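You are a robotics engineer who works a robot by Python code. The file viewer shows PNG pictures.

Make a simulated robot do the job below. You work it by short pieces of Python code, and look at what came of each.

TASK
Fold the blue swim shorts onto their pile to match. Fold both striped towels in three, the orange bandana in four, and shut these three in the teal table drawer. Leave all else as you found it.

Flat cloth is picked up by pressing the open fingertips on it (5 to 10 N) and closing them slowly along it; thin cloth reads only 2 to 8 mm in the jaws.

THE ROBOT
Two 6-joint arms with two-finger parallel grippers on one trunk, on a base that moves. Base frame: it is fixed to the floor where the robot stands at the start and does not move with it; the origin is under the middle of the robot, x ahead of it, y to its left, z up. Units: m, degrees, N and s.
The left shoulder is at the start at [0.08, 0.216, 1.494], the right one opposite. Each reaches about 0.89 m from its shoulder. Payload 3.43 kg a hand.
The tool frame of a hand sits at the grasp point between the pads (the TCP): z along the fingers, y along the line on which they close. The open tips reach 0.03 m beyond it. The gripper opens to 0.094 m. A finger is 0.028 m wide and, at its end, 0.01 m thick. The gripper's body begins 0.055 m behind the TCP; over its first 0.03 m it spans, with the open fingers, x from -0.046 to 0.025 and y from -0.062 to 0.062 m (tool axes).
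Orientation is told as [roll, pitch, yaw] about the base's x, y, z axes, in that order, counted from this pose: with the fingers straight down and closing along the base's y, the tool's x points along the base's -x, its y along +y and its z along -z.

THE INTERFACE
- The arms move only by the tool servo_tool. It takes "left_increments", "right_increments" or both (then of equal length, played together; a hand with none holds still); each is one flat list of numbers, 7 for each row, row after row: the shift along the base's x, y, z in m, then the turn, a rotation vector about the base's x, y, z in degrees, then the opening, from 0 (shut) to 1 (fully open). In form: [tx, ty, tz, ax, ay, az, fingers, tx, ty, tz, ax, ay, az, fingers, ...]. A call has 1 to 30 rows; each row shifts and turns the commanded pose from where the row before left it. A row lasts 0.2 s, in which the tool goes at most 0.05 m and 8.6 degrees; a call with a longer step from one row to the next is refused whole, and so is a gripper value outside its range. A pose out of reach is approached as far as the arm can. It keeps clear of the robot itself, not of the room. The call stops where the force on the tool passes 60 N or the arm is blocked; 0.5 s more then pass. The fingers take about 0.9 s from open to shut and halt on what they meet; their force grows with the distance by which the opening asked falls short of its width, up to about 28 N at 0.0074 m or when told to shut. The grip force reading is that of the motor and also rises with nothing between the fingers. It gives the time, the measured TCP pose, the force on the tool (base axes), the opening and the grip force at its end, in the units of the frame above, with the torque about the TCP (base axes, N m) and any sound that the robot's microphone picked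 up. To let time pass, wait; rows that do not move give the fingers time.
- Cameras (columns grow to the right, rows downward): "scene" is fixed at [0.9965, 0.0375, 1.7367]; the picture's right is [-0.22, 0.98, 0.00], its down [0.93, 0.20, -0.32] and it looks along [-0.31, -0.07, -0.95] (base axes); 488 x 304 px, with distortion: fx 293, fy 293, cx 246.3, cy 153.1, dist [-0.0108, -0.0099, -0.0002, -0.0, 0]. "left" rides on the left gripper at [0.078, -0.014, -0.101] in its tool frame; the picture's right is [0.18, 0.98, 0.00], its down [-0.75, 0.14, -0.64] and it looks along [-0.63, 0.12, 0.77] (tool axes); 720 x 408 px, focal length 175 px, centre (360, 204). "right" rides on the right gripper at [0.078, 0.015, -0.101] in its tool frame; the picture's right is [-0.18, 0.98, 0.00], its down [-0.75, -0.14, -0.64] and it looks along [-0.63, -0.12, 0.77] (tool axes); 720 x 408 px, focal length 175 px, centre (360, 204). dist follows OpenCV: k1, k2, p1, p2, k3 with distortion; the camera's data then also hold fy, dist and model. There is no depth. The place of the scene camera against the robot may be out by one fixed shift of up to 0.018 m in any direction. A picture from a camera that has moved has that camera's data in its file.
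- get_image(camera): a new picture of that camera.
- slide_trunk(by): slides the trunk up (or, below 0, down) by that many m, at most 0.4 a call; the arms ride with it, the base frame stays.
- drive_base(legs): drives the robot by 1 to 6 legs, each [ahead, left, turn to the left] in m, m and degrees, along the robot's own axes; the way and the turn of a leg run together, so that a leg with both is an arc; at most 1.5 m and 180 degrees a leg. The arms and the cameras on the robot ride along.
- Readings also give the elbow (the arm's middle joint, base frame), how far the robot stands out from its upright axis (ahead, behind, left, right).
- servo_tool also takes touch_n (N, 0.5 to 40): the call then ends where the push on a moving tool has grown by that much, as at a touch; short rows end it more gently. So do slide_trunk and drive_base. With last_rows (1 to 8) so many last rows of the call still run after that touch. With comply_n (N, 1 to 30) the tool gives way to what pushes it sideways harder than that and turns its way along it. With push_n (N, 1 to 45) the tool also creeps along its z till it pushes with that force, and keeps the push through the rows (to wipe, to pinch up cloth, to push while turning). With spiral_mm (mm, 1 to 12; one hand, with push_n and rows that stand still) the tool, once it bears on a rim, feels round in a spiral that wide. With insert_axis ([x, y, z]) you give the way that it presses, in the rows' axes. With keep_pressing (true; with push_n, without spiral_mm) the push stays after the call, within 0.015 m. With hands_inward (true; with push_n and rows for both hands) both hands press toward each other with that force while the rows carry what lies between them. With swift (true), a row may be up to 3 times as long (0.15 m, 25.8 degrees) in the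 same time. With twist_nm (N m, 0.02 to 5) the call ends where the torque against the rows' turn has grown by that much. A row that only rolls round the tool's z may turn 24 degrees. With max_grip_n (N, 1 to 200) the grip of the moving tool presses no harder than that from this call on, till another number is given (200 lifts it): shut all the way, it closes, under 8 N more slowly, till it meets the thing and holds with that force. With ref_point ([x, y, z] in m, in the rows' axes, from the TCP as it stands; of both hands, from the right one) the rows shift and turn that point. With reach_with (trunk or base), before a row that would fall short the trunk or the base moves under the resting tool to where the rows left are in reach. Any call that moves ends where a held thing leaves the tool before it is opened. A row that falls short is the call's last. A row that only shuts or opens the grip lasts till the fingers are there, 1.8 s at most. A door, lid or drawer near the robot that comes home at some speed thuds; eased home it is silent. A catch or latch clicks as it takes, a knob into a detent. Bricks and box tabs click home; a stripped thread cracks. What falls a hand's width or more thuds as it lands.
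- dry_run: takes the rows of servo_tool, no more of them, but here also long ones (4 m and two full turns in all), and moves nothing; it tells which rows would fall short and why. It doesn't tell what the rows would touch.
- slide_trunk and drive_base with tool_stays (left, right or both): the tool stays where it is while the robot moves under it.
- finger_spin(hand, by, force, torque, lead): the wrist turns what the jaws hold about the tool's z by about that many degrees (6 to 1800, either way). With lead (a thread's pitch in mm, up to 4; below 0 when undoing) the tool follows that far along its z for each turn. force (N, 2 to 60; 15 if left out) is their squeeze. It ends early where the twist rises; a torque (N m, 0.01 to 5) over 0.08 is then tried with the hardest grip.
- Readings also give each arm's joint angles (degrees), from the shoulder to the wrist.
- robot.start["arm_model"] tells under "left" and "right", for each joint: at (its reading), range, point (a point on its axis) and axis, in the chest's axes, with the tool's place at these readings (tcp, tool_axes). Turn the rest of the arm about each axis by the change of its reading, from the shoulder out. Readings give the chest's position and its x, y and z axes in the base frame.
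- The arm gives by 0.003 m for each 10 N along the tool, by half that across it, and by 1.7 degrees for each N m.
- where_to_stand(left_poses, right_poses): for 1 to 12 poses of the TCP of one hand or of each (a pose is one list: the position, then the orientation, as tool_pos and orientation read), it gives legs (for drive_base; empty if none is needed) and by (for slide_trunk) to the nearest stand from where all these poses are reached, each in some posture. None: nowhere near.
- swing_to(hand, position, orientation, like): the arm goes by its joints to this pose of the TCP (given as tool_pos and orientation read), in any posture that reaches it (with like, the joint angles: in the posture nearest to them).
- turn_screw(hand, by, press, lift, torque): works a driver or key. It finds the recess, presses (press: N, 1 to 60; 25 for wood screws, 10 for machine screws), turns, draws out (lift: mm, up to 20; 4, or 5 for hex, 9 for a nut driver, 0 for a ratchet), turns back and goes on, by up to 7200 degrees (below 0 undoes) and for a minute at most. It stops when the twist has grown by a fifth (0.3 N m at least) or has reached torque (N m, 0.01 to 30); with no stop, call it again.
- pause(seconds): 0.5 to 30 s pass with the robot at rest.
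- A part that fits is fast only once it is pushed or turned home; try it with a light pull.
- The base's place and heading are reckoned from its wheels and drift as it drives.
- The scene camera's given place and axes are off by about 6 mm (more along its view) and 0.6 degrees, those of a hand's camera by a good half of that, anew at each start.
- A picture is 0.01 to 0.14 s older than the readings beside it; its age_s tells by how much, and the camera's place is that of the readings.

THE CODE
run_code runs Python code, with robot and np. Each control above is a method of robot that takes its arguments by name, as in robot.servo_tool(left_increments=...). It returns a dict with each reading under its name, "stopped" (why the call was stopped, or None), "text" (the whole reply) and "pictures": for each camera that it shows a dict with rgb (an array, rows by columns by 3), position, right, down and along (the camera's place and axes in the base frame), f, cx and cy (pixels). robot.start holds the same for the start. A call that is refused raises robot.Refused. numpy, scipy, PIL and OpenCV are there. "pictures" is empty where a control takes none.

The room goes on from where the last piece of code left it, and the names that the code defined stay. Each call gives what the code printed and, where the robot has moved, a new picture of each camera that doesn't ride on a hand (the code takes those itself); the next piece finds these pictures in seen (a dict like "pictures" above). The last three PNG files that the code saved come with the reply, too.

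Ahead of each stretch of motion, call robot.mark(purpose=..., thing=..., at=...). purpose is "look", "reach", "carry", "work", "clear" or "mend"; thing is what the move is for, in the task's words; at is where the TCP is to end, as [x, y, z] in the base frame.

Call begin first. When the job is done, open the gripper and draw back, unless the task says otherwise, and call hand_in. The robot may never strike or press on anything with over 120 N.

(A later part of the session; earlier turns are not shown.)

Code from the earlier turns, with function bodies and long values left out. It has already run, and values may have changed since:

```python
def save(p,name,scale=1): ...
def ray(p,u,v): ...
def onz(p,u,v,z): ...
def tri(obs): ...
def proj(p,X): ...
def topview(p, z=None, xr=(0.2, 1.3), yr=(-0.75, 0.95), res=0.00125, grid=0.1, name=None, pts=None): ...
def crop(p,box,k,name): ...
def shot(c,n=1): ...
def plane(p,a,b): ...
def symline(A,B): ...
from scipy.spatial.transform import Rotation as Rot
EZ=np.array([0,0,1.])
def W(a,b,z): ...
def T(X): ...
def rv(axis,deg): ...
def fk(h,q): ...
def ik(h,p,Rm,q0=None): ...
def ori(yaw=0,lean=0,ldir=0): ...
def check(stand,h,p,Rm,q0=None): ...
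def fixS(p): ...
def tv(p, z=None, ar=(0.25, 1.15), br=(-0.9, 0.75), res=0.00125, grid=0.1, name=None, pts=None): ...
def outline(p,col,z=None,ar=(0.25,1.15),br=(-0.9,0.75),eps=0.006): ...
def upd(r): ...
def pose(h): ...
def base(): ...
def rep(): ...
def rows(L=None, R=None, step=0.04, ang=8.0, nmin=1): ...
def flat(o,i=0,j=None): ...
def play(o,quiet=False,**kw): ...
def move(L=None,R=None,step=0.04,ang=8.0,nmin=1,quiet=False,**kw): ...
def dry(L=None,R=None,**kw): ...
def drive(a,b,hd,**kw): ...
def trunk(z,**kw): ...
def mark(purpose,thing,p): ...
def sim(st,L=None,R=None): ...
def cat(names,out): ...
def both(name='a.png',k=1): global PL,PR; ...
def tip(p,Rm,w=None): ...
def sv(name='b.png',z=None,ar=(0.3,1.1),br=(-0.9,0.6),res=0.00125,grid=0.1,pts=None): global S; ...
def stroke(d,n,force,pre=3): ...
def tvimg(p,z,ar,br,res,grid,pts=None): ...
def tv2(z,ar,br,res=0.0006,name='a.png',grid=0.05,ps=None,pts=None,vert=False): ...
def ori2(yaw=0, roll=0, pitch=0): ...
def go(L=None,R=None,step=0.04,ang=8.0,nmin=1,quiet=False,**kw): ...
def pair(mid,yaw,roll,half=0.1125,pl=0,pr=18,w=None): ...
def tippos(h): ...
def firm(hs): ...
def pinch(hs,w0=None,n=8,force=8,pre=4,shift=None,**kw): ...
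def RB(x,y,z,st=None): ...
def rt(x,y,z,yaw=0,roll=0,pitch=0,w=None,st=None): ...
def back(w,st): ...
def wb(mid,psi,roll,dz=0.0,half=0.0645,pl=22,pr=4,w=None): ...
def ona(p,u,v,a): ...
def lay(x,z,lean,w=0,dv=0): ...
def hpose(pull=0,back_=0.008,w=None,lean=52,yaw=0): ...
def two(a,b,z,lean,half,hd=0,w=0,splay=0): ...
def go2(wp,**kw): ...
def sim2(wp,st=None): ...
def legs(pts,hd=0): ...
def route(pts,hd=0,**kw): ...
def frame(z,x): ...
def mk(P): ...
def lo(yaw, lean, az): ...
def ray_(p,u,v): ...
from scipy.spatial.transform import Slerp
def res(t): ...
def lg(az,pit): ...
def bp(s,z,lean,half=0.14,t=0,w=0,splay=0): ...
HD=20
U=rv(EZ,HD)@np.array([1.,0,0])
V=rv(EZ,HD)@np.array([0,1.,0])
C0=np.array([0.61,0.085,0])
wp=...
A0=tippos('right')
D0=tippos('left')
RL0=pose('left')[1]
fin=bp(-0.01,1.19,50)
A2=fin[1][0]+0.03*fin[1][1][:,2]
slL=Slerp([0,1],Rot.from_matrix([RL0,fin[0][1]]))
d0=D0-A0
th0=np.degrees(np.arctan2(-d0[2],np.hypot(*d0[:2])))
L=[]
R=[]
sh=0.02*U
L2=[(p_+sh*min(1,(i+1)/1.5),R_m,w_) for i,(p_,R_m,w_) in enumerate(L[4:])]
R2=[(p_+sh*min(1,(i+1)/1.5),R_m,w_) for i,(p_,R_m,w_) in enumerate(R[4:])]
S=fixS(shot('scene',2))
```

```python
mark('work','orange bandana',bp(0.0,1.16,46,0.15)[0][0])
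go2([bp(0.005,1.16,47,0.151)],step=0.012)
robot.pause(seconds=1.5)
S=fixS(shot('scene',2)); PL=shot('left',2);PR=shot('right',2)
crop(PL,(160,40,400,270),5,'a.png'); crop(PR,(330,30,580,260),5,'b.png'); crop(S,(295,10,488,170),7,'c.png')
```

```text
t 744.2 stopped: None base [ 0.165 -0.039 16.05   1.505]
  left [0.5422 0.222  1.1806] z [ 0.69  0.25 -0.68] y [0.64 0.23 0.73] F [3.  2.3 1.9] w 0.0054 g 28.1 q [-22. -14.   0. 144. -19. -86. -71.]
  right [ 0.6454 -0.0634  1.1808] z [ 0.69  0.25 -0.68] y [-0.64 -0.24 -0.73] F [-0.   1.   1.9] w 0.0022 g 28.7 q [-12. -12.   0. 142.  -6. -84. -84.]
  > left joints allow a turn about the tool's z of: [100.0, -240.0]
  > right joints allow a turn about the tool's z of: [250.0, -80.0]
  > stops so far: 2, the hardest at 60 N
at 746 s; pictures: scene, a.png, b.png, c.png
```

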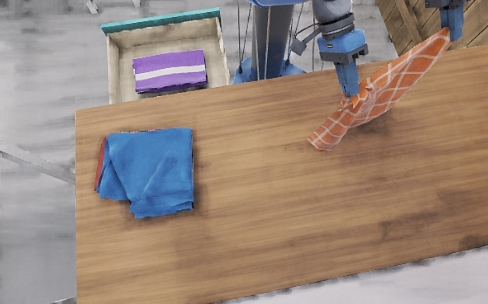

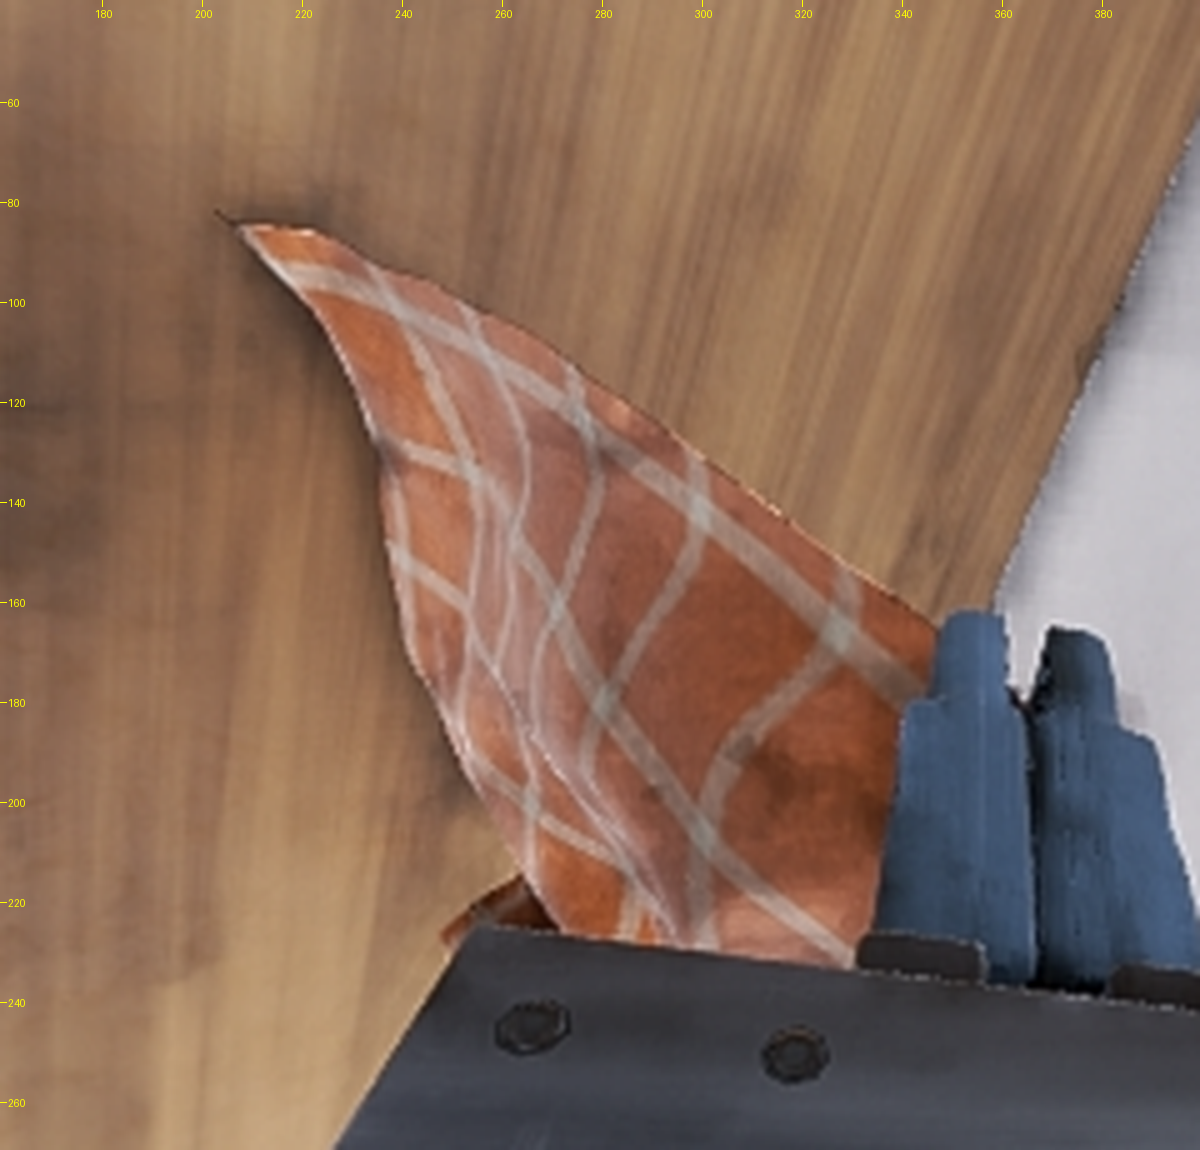

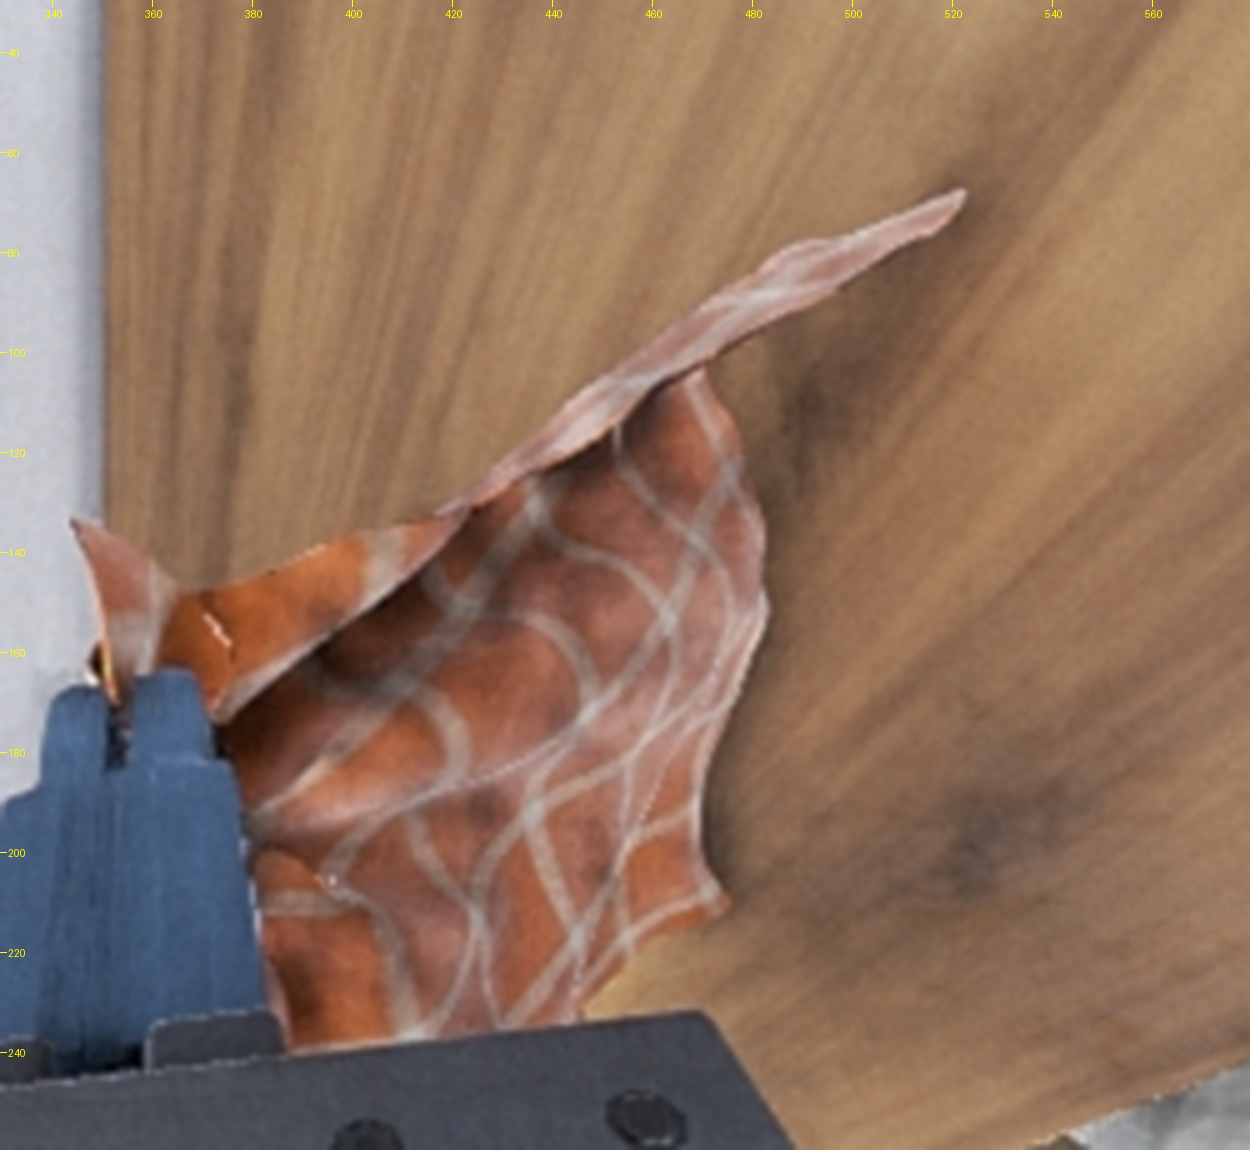

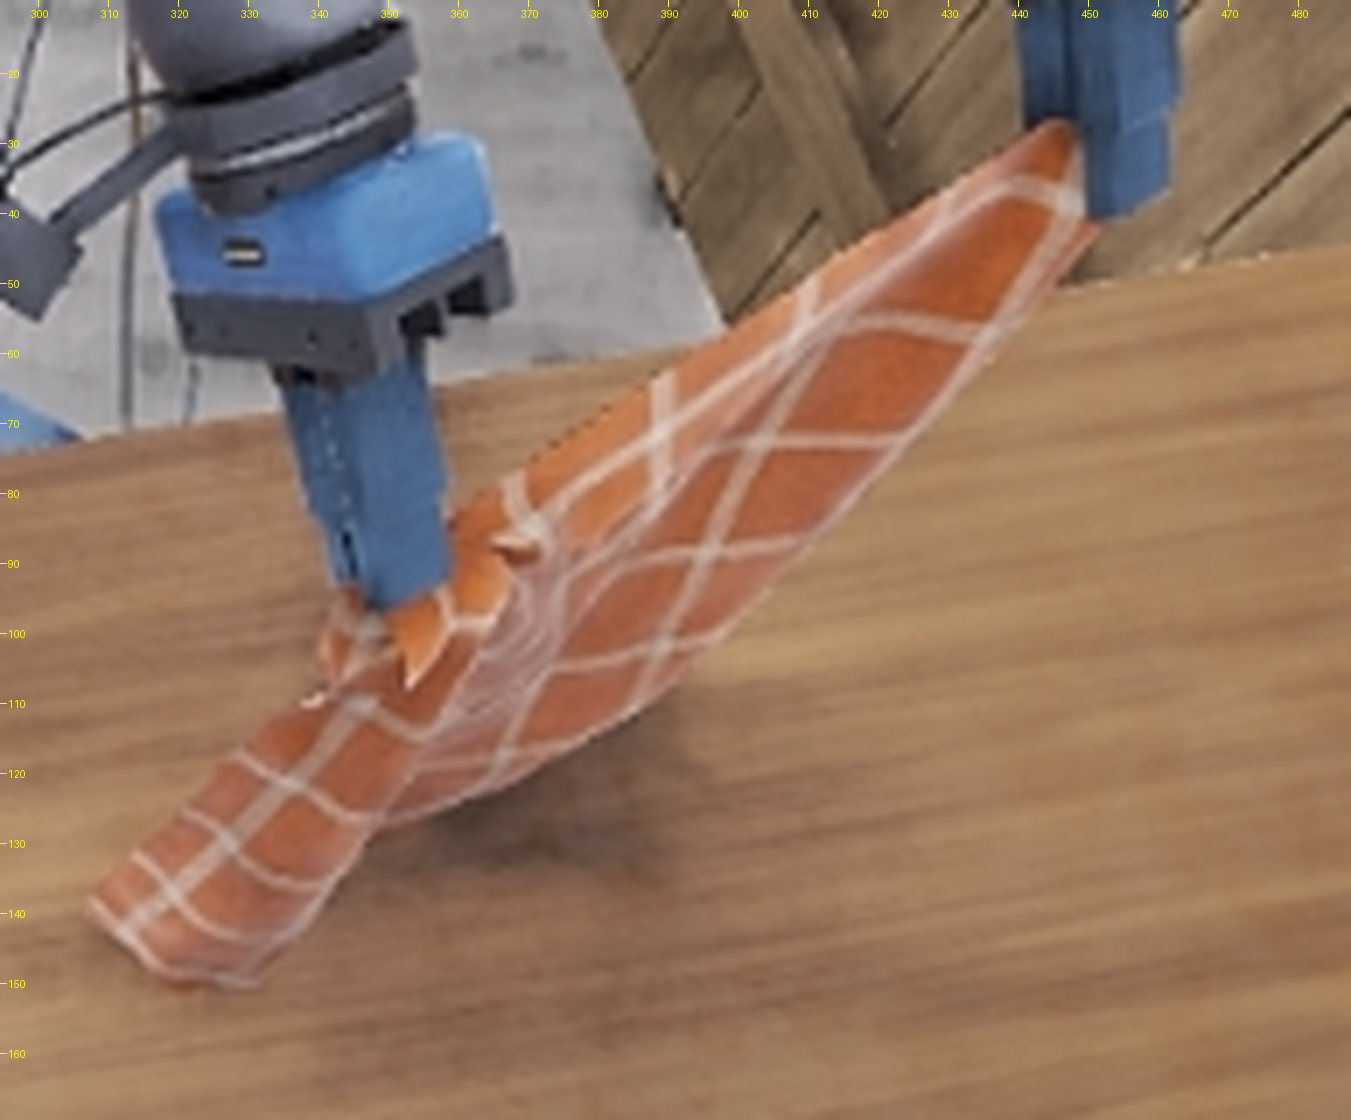

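```python
def uvz(X): X=np.array(X); return np.round([(X-C0)@U,(X-C0)@V,X[2]],3)
for nm,o in (('C',[(PL,203,82),(PR,475,210)]),('B',[(PR,522,68),(S,307,139)]),('B2',[(PL,248,228),(S,307,139)]),('B3',[(PL,248,228),(PR,522,68)]),
  ('x1',[(PL,327,165),(S,446,39)]),('x2',[(PL,299,141),(S,435,57)]),('x3',[(PL,275,123),(S,423,72)]),('x4',[(PL,257,109),(S,410,86)]),('x5',[(PL,237,99),(S,397,101)]),
  ('y2',[(PL,301,207),(S,415,56)]),('y3',[(PL,281,180),(S,403,72)]),('y4',[(PL,271,162),(S,395,88)]),('y5',[(PL,262,146),(S,388,102)]),('Acorner',[(PR,344,134),(S,353,108)]),('Acorner2',[(PR,344,134),(S,342,107)])):
    X,e=tri(o); print(nm,uvz(T(X)),e)
print(uvz(T(onz(PL,203,82,0.802))),uvz(T(onz(PR,475,210,0.802))),uvz(T(onz(PR,522,68,0.802))),uvz(T(onz(S,307,139,0.802))))
print(uvz(tippos('left')),uvz(tippos('right')))
```

```text
C [-0.011  0.149  0.801] [0.0007, 0.0007]
B [-0.023 -0.176  0.86 ] [0.0018, 0.0018]
B2 [-0.024 -0.171  0.851] [0.0005, 0.0005]
B3 [-0.023 -0.176  0.847] [0.0014, 0.0014]
x1 [-0.01   0.161  1.141] [0.0063, 0.0063]
x2 [0.001 0.158 1.085] [0.0075, 0.0075]
x3 [0.006 0.156 1.025] [0.0073, 0.0073]
x4 [0.012 0.152 0.96 ] [0.0046, 0.0046]
x5 [0.016 0.145 0.88 ] [0.0061, 0.0061]
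y2 [-0.019  0.094  1.109] [0.0035, 0.0035]
y3 [-0.011  0.091  1.048] [0.001, 0.001]
y4 [0.004 0.086 0.99 ] [0.0011, 0.0011]
y5 [0.018 0.084 0.93 ] [0.0009, 0.0009]
Acorner [ 0.034 -0.171  1.152] [0.0115, 0.0115]
Acorner2 [ 0.02  -0.183  1.156] [0.0028, 0.0028]
[-0.012  0.149  0.802] [-0.01   0.149  0.802] [-0.012 -0.17   0.802] [-0.035 -0.152  0.802]
[0.005 0.152 1.16 ] [ 0.004 -0.152  1.16 ]
at 746 s; pictures: none, as the robot has not moved
```

```python
Sa=S;PRa=PR
mark('work','orange bandana',bp(0.02,1.195,48,0.162)[0][0])
go2([bp(0.02,1.195,48,0.162)],step=0.008,touch_n=6)
robot.pause(seconds=1)
S=fixS(shot('scene',4)); PL=shot('left',2);PR=shot('right',4)
crop(PL,(160,40,400,270),4,'a.png'); crop(PR,(330,110,470,250),9,'b.png'); crop(S,(310,10,488,150),8,'c.png')
```

```text
t 748.4 stopped: stopped in row 5 (right hand): the force on the tool changed by as much as was asked; the commanded pose now lies on the row's line, as far along as the tool got base [ 0.165 -0.039 16.05   1.505]
  left [0.5532 0.234  1.2142] z [ 0.7   0.26 -0.67] y [0.63 0.23 0.74] F [ 3.8 -1.1  1.7] w 0.0054 g 27.9 q [-18.  -8.   0. 146. -16. -92. -75.]
  right [ 0.6616 -0.0661  1.2154] z [ 0.69  0.27 -0.67] y [-0.63 -0.22 -0.74] F [-2.3  5.1  0.4] w 0.0022 g 28.0 q [ -9.  -6.   0. 144.  -3. -90. -86.]
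  > left joints allow a turn about the tool's z of: [90.0, -240.0]
  > right joints allow a turn about the tool's z of: [250.0, -80.0]
  > stops so far: 2, the hardest at 60 N
  > stopped in row 5 (right hand): the force on the tool changed by as much as was asked; the commanded pose now lies on the row's line, as far along as the tool got
at 750 s; pictures: scene, a.png, b.png, c.png
```

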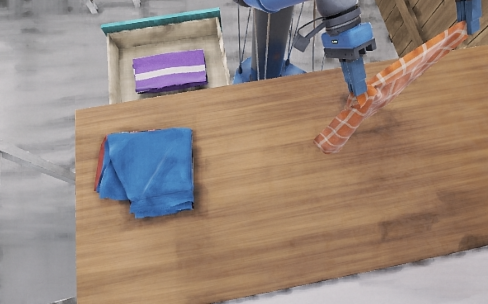

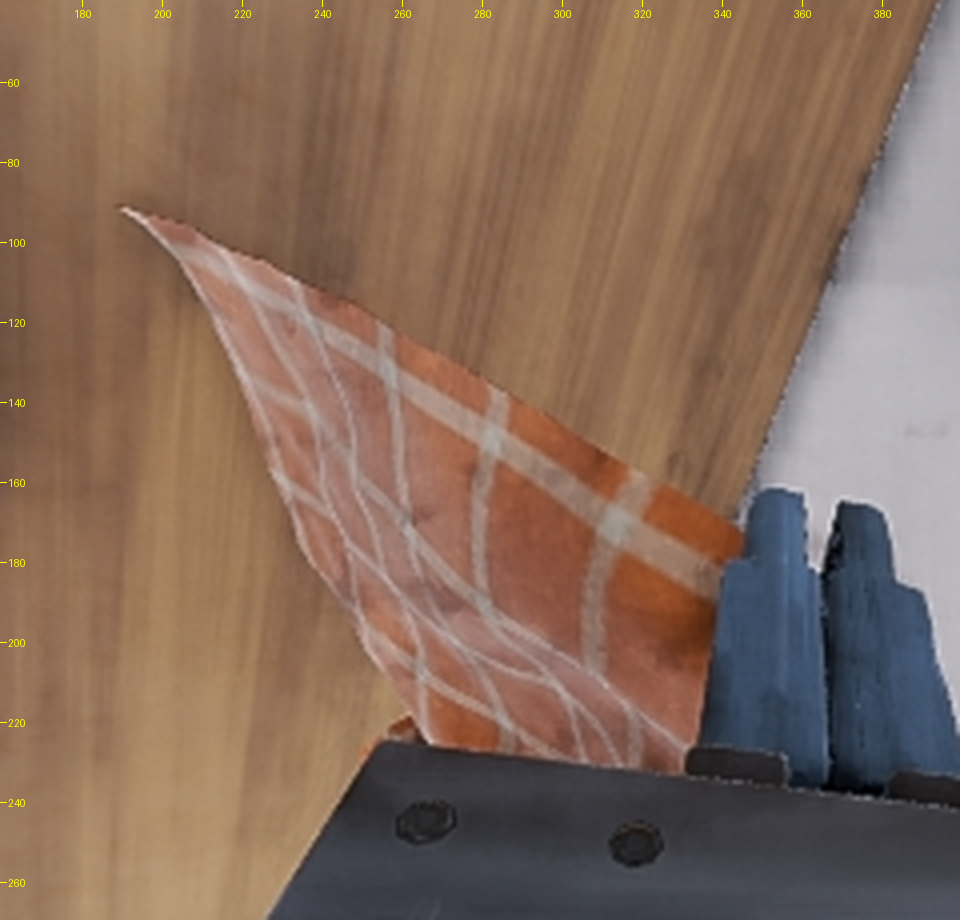

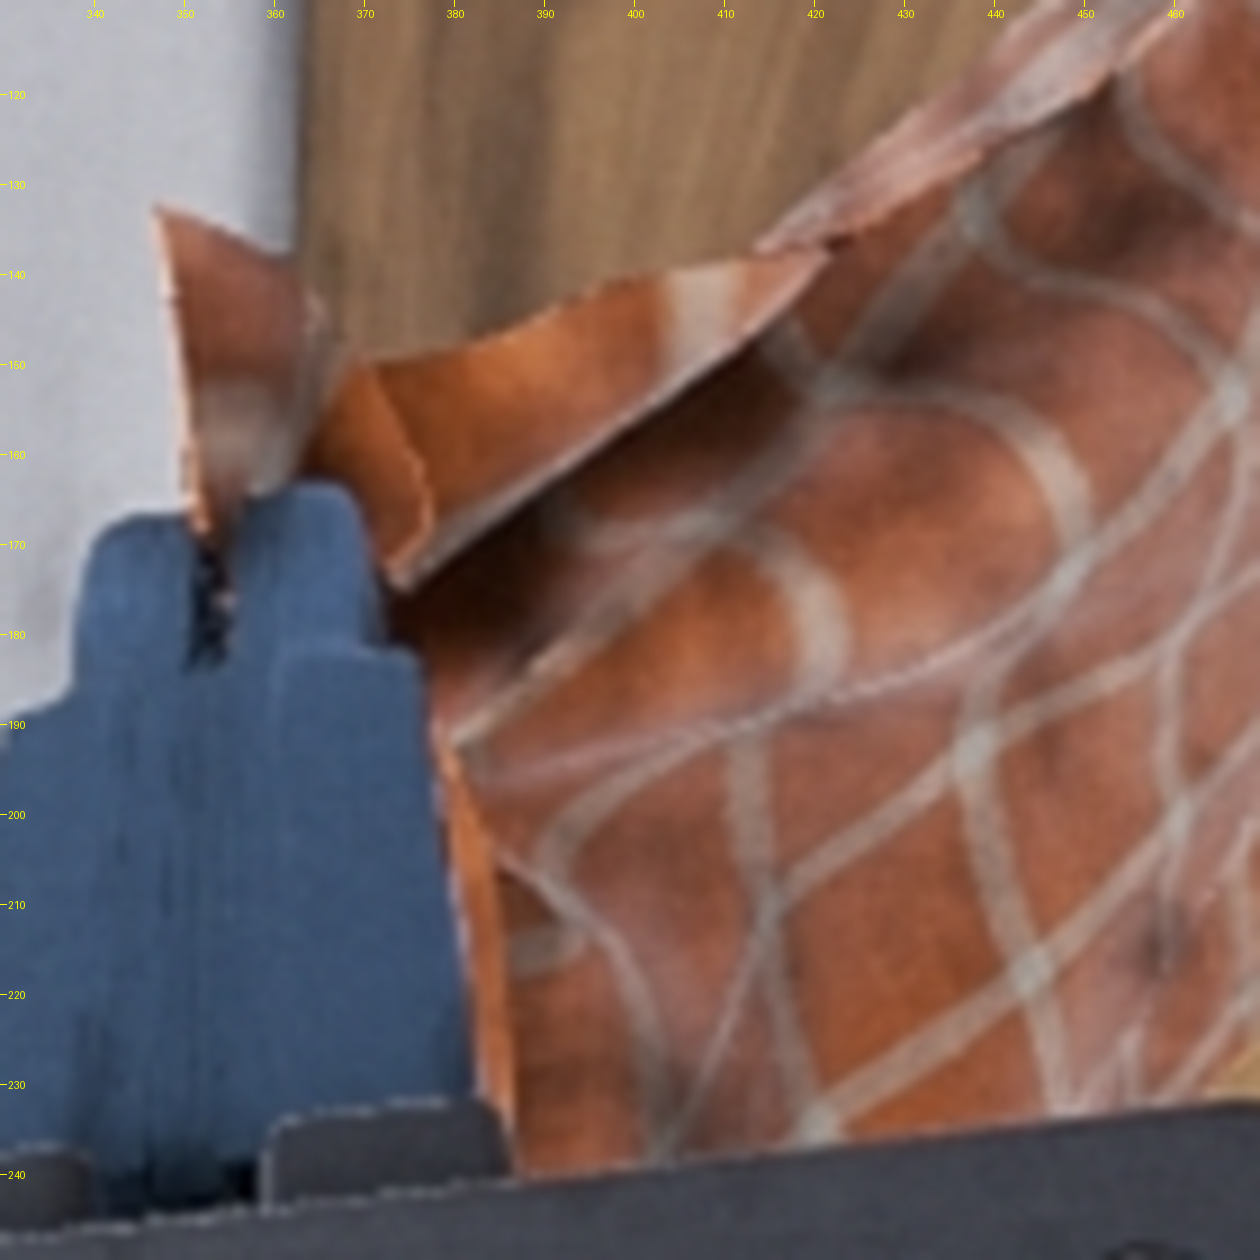

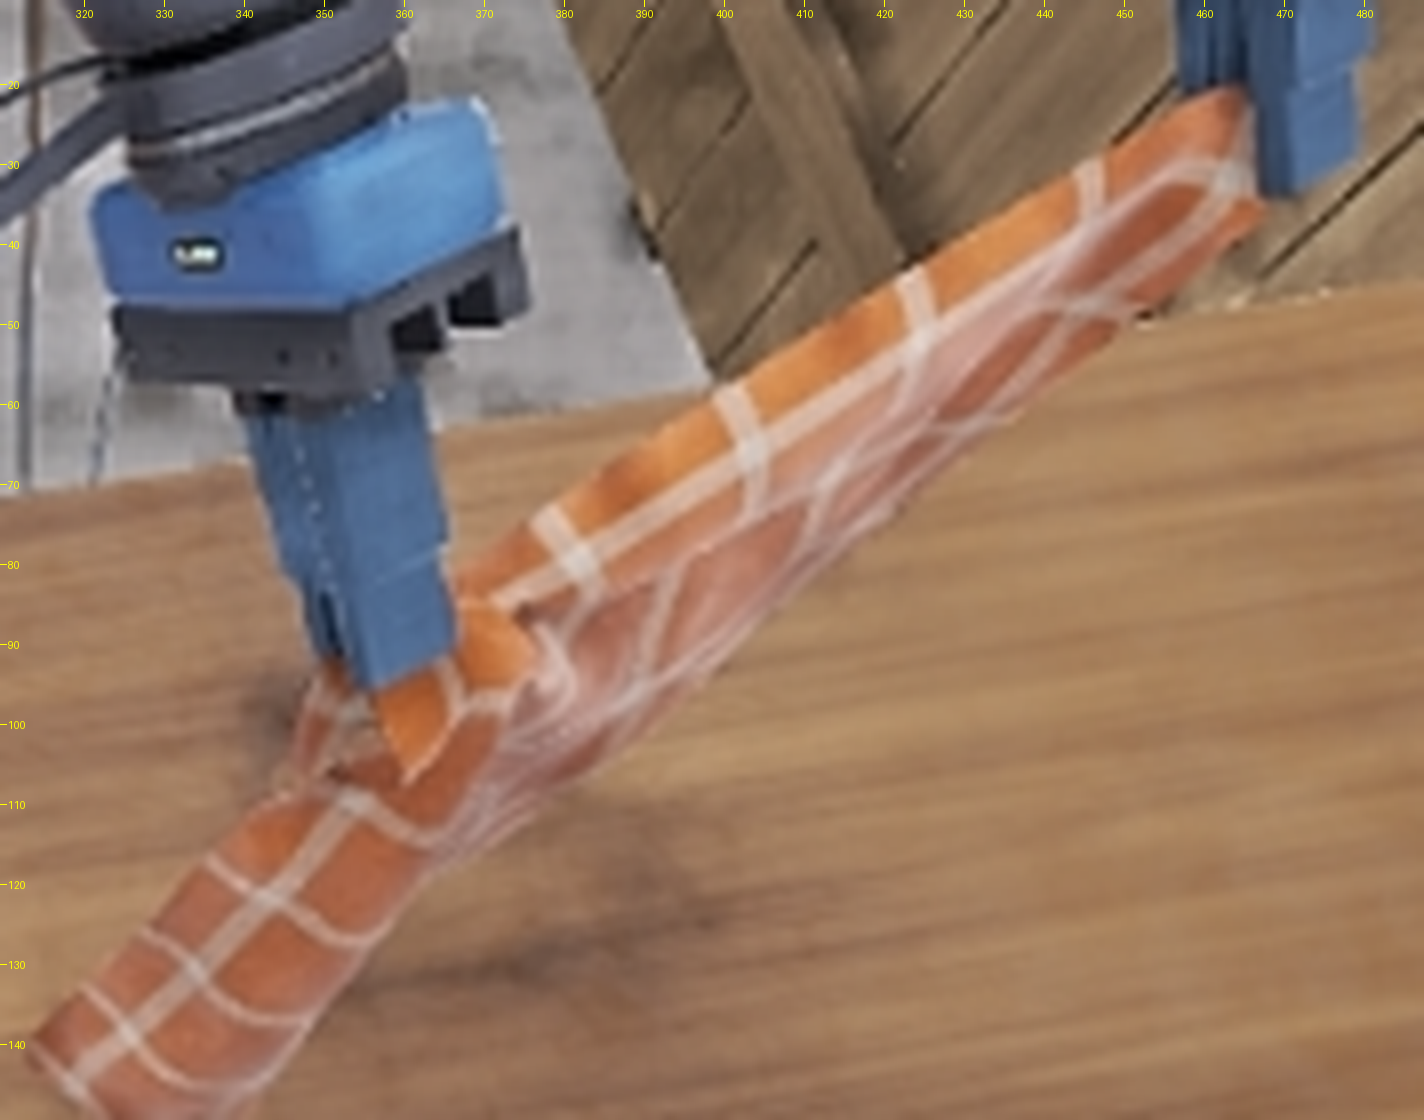

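```python
def bq(s,z,lean,du=0,dz=0,half=0.153,t=0,w=0,leanR=None):
    l_=bp(s,z,lean,half,t,w)[0]; r_=bp(s+du,z+dz,lean if leanR is None else leanR,half,t,w)[1]; return (l_,r_)
wp=[bq(0.015,1.185,46,0,-0.035),bq(0.025,1.168,44,0,-0.042),bq(0.09,1.152,38,-0.004,-0.042),bq(0.16,1.08,32,-0.008,-0.04),bq(0.225,1.00,27,-0.008,-0.04)]
mark('work','orange bandana',wp[-1][0][0])
go2(wp,step=0.018)
S=fixS(shot('scene',3)); PL=shot('left',2);PR=shot('right',2)
both('a.png',1.4); crop(S,(290,40,488,220),7,'c.png')
```

```text
t 754.4 stopped: None base [ 0.165 -0.039 16.05   1.505]
  left [0.7569 0.3031 1.0262] z [ 0.42  0.15 -0.89] y [0.84 0.3  0.45] F [ 1.4 -2.2  0.3] w 0.0054 g 27.8 q [ -7.  22.   0.  79.  -5. -75. -80.]
  right [0.8553 0.0111 0.9862] z [ 0.43  0.14 -0.89] y [-0.83 -0.31 -0.46] F [-2.4  3.1  4.1] w 0.0022 g 27.8 q [ -8.  25.   0.  68.  -3. -66. -86.]
  > left joints allow a turn about the tool's z of: [90.0, -250.0]
  > right joints allow a turn about the tool's z of: [250.0, -80.0]
  > stops so far: 2, the hardest at 60 N
at 755 s; pictures: scene, a.png, c.png
```

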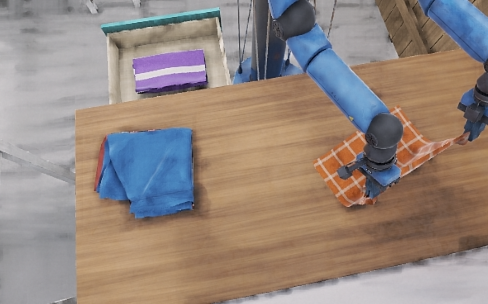

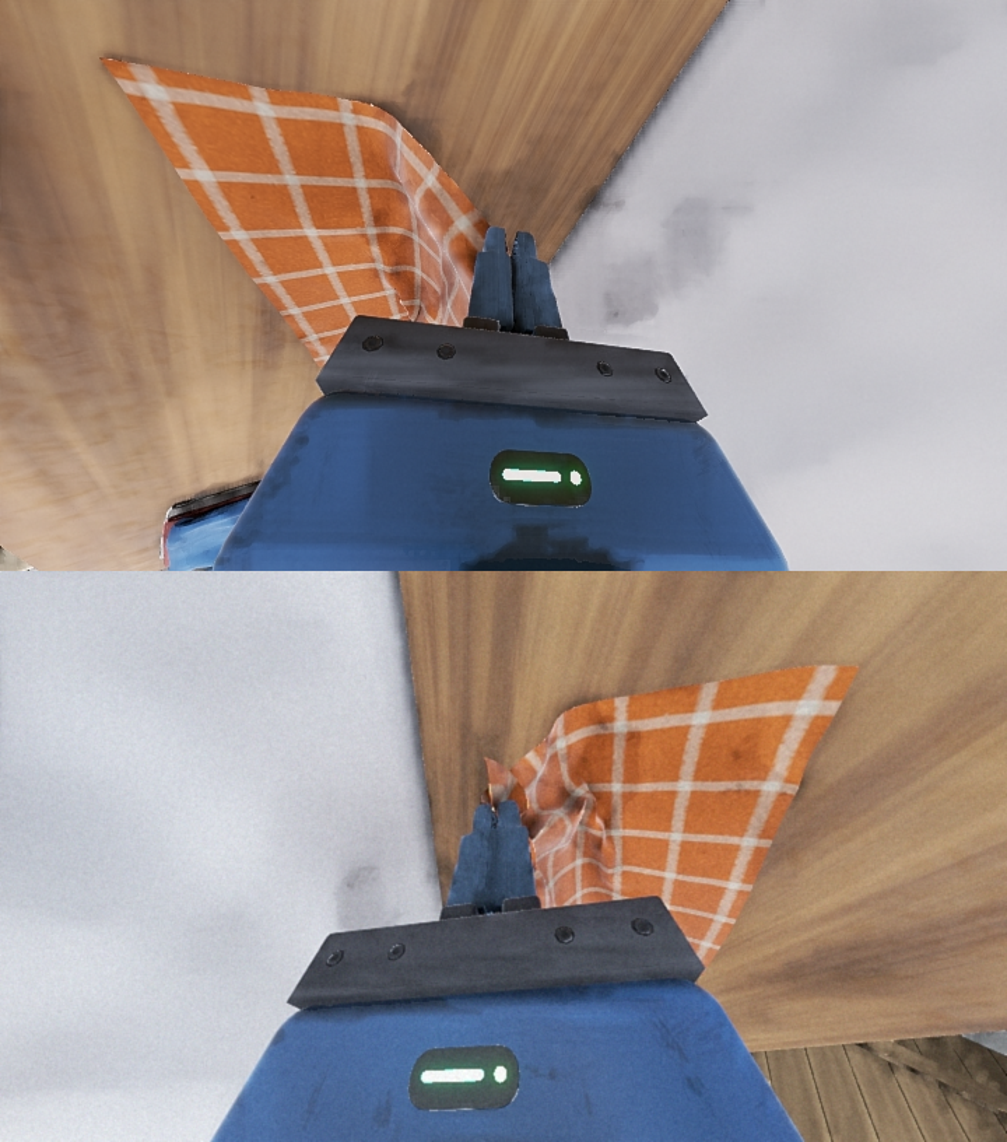

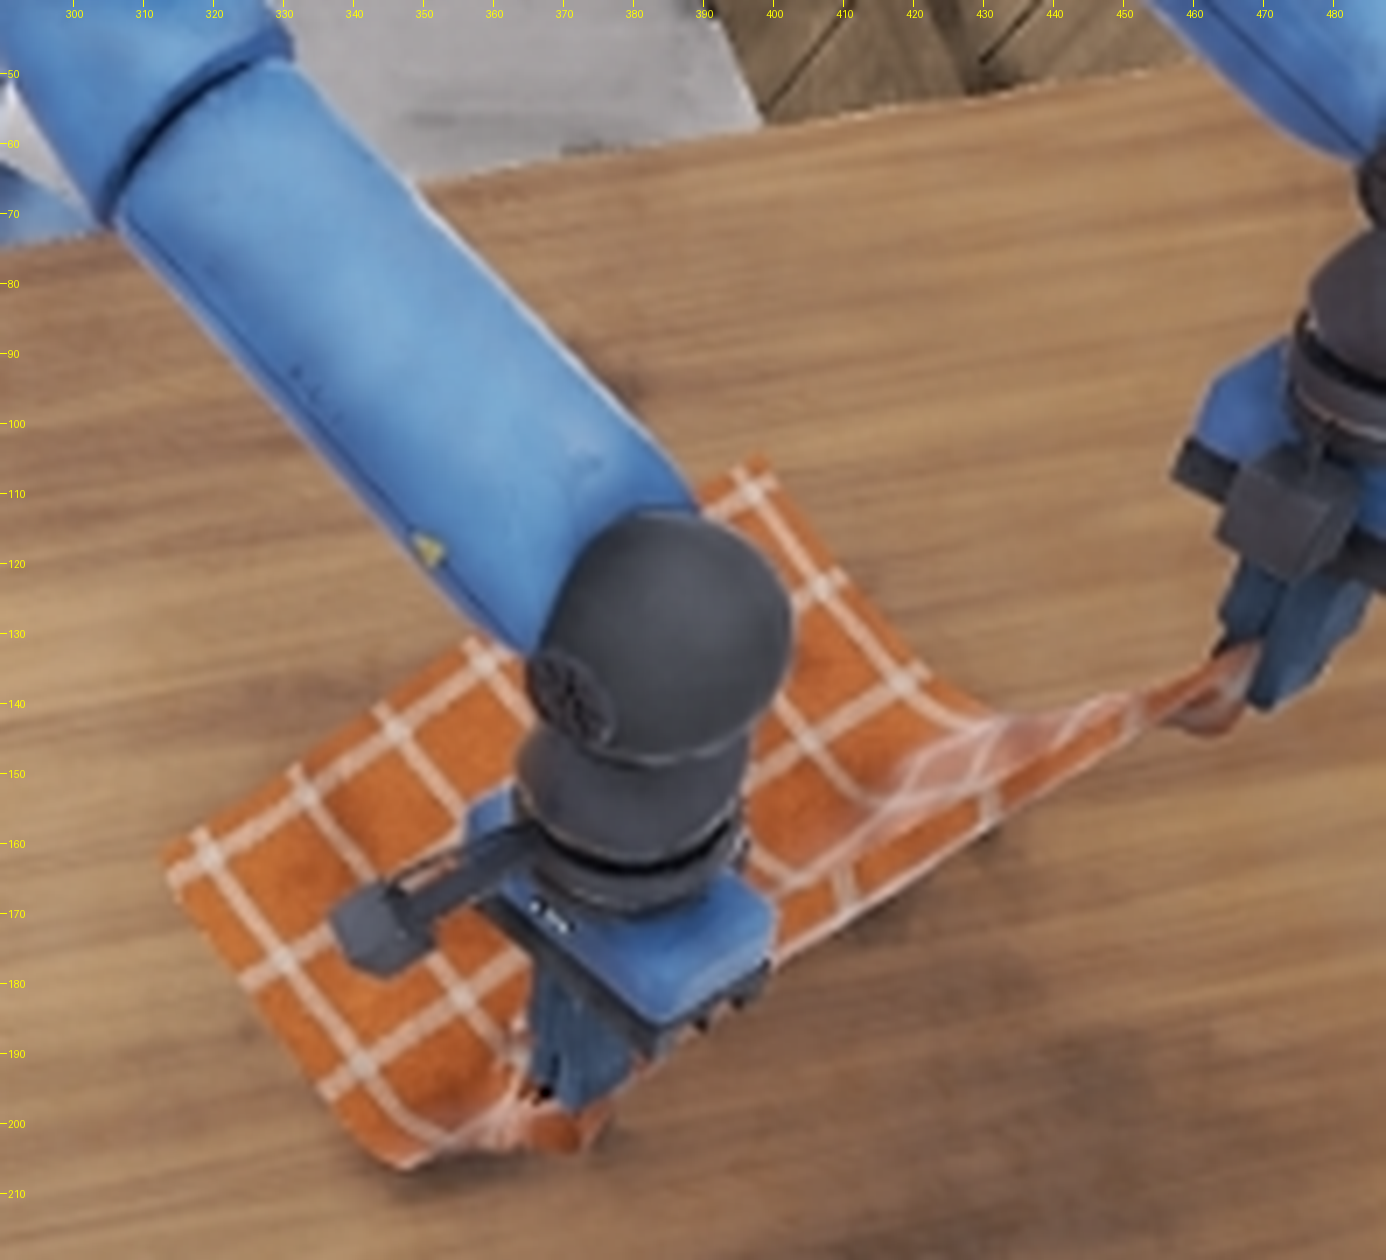

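```python
for nm,p_,uv in (('C',PL,(73,41)),('C',S,(398,104.5)),('B',PR,(613,68.5)),('B',S,(312,161)),('c1',PL,(108,63)),('c2',PL,(191,76)),('c3',PL,(251,86)),('b1',PR,(577,98)),('b2',PR,(502,106)),('b3',PR,(443,114)),('bend',PR,(404,101)),('bendL',PL,(266,75))):
    print(nm,uvz(T(onz(p_,*uv,0.803))))
for u_,v_ in ((319,162),(333,153),(346,144),(358,135),(397,110),(407,123),(418,137),(330,177),(341,192)): print((u_,v_),uvz(T(onz(S,u_,v_,0.803))))
print(uvz(tippos('left')),uvz(tippos('right')))
crop(PL,(220,50,380,240),6,'a.png'); crop(PR,(330,80,470,250),7,'b.png')
```

```text
C [0.021 0.196 0.803]
C [0.02  0.203 0.803]
B [ 0.043 -0.186  0.803]
B [ 0.039 -0.182  0.803]
c1 [0.035 0.183 0.803]
c2 [0.096 0.18  0.803]
c3 [0.156 0.178 0.803]
b1 [ 0.056 -0.165  0.803]
b2 [ 0.114 -0.163  0.803]
b3 [ 0.175 -0.159  0.803]
bend [ 0.226 -0.178  0.803]
bendL [0.175 0.192 0.803]
(319, 162) [ 0.054 -0.164  0.803]
(333, 153) [ 0.051 -0.105  0.803]
(346, 144) [ 0.048 -0.048  0.803]
(358, 135) [0.042 0.007 0.803]
(397, 110) [0.035 0.186 0.803]
(407, 123) [0.092 0.183 0.803]
(418, 137) [0.152 0.182 0.803]
(330, 177) [ 0.114 -0.162  0.803]
(341, 192) [ 0.173 -0.16   0.803]
[0.226 0.155 0.999] [ 0.219 -0.154  0.96 ]
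at 755 s; pictures: a.png, b.png
```

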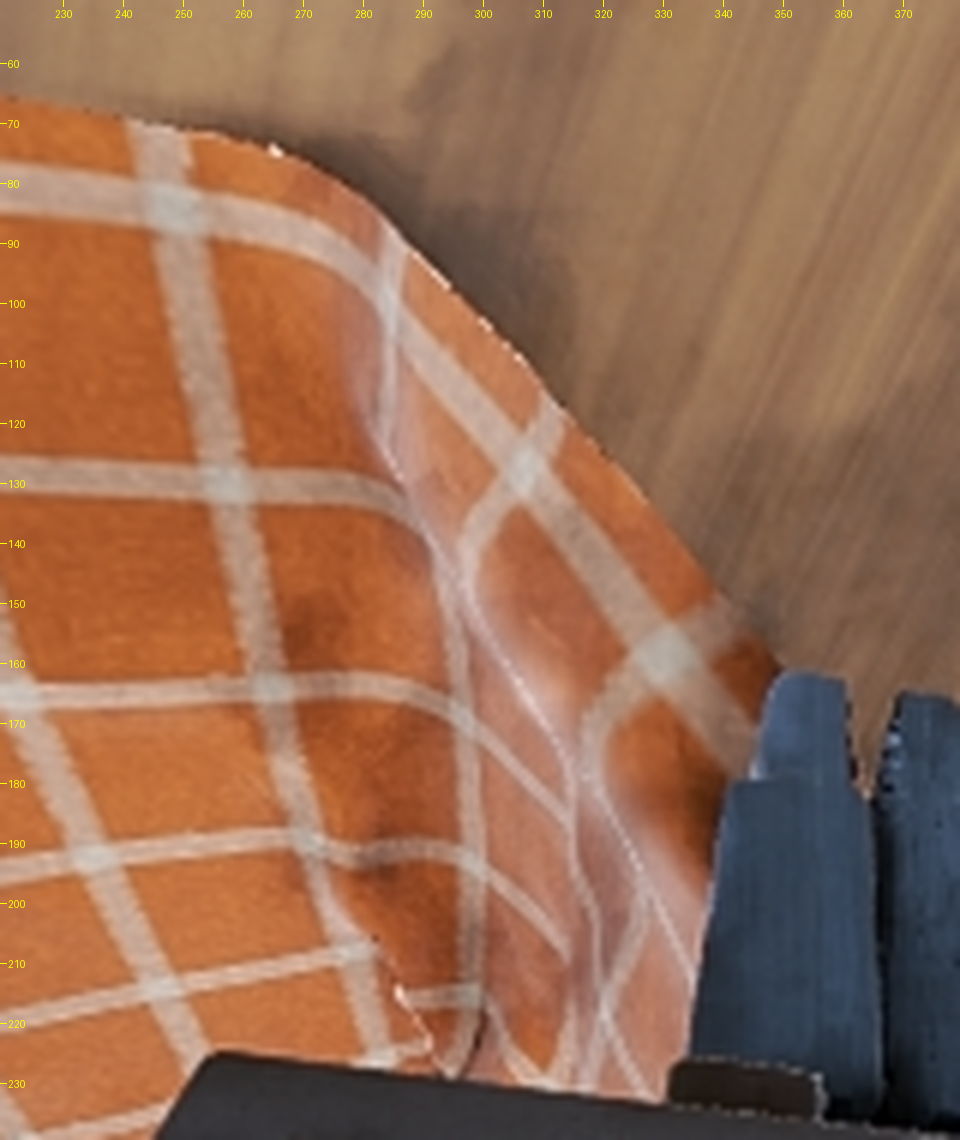

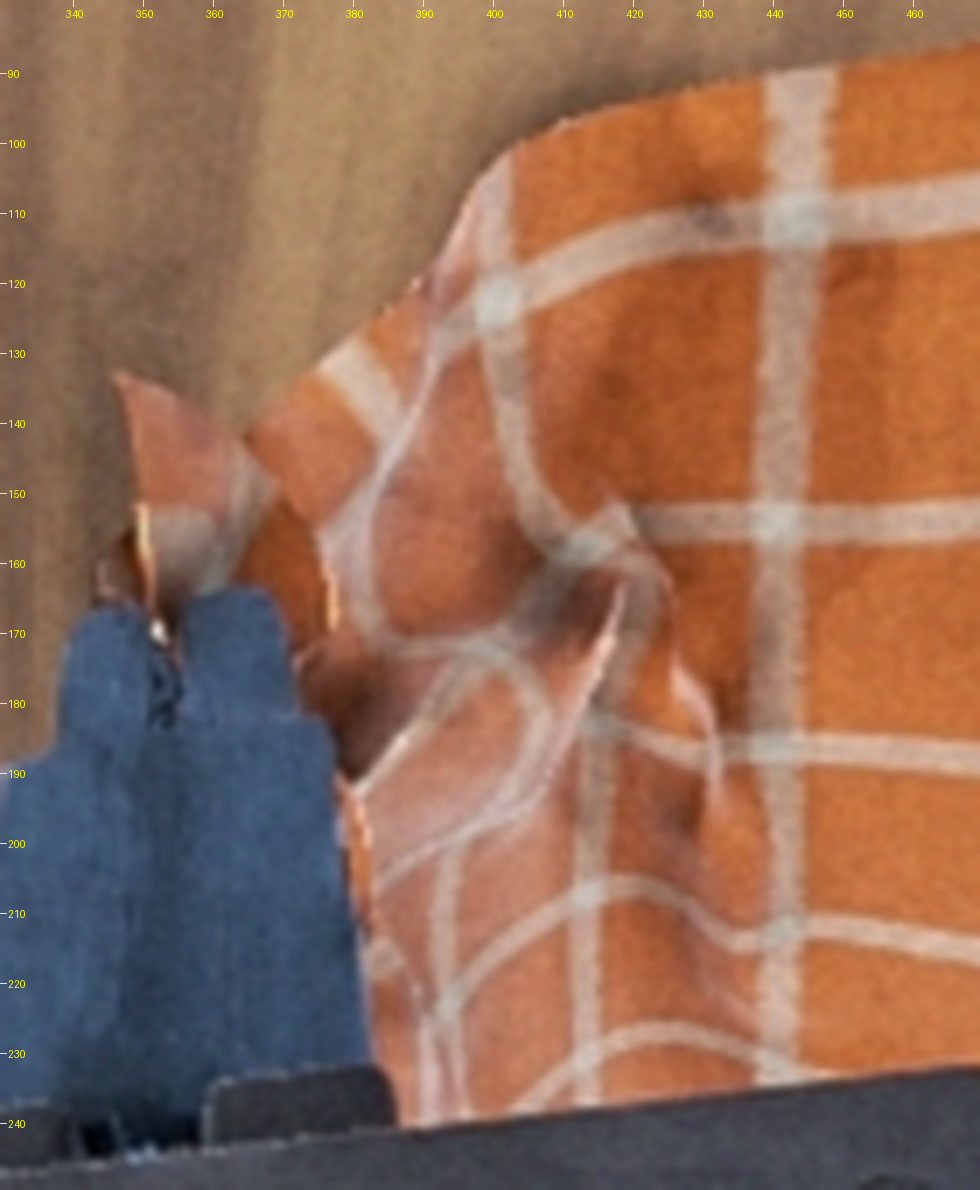

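```python
def bw(l,r,lean,w=0,leanR=None):
    pl=C0+l[0]*U+l[1]*V+l[2]*EZ; pr=C0+r[0]*U+r[1]*V+r[2]*EZ
    return (tip(pl,ori2(HD-90,lean,0),w),tip(pr,ori2(HD+90,-(lean if leanR is None else leanR),0),w))
wp=[bw((0.228,0.172,0.975),(0.238,-0.135,0.94),28),bw((0.17,0.186,0.965),(0.19,-0.121,0.935),32),bw((0.11,0.195,0.935),(0.14,-0.112,0.91),37),bw((0.06,0.199,0.885),(0.10,-0.108,0.87),42),bw((0.033,0.20,0.835),(0.08,-0.107,0.832),45)]
mark('work','orange bandana',wp[-1][0][0])
go2(wp,step=0.018)
S=fixS(shot('scene',3)); 
both('a.png',1.5); crop(S,(290,60,460,220),8,'c.png')
```

```text
t 759.6 stopped: None base [ 0.165 -0.039 16.05   1.505]
  left [0.5524 0.277  0.8576] z [ 0.66  0.24 -0.71] y [0.66 0.24 0.71] F [3.1 1.2 3.4] w 0.0054 g 28.0 q [ -7. -14.   0.  84. -18. -27. -66.]
  right [0.7016 0.004  0.8534] z [ 0.66  0.24 -0.71] y [-0.67 -0.24 -0.7 ] F [-1.2  2.7  2.6] w 0.0022 g 28.3 q [-18.  -1.   0.  71. -22. -28. -60.]
  > left joints allow a turn about the tool's z of: [100.0, -240.0]
  > right joints allow a turn about the tool's z of: [230.0, -110.0]
  > stops so far: 2, the hardest at 60 N
at 760 s; pictures: scene, a.png, c.png
```

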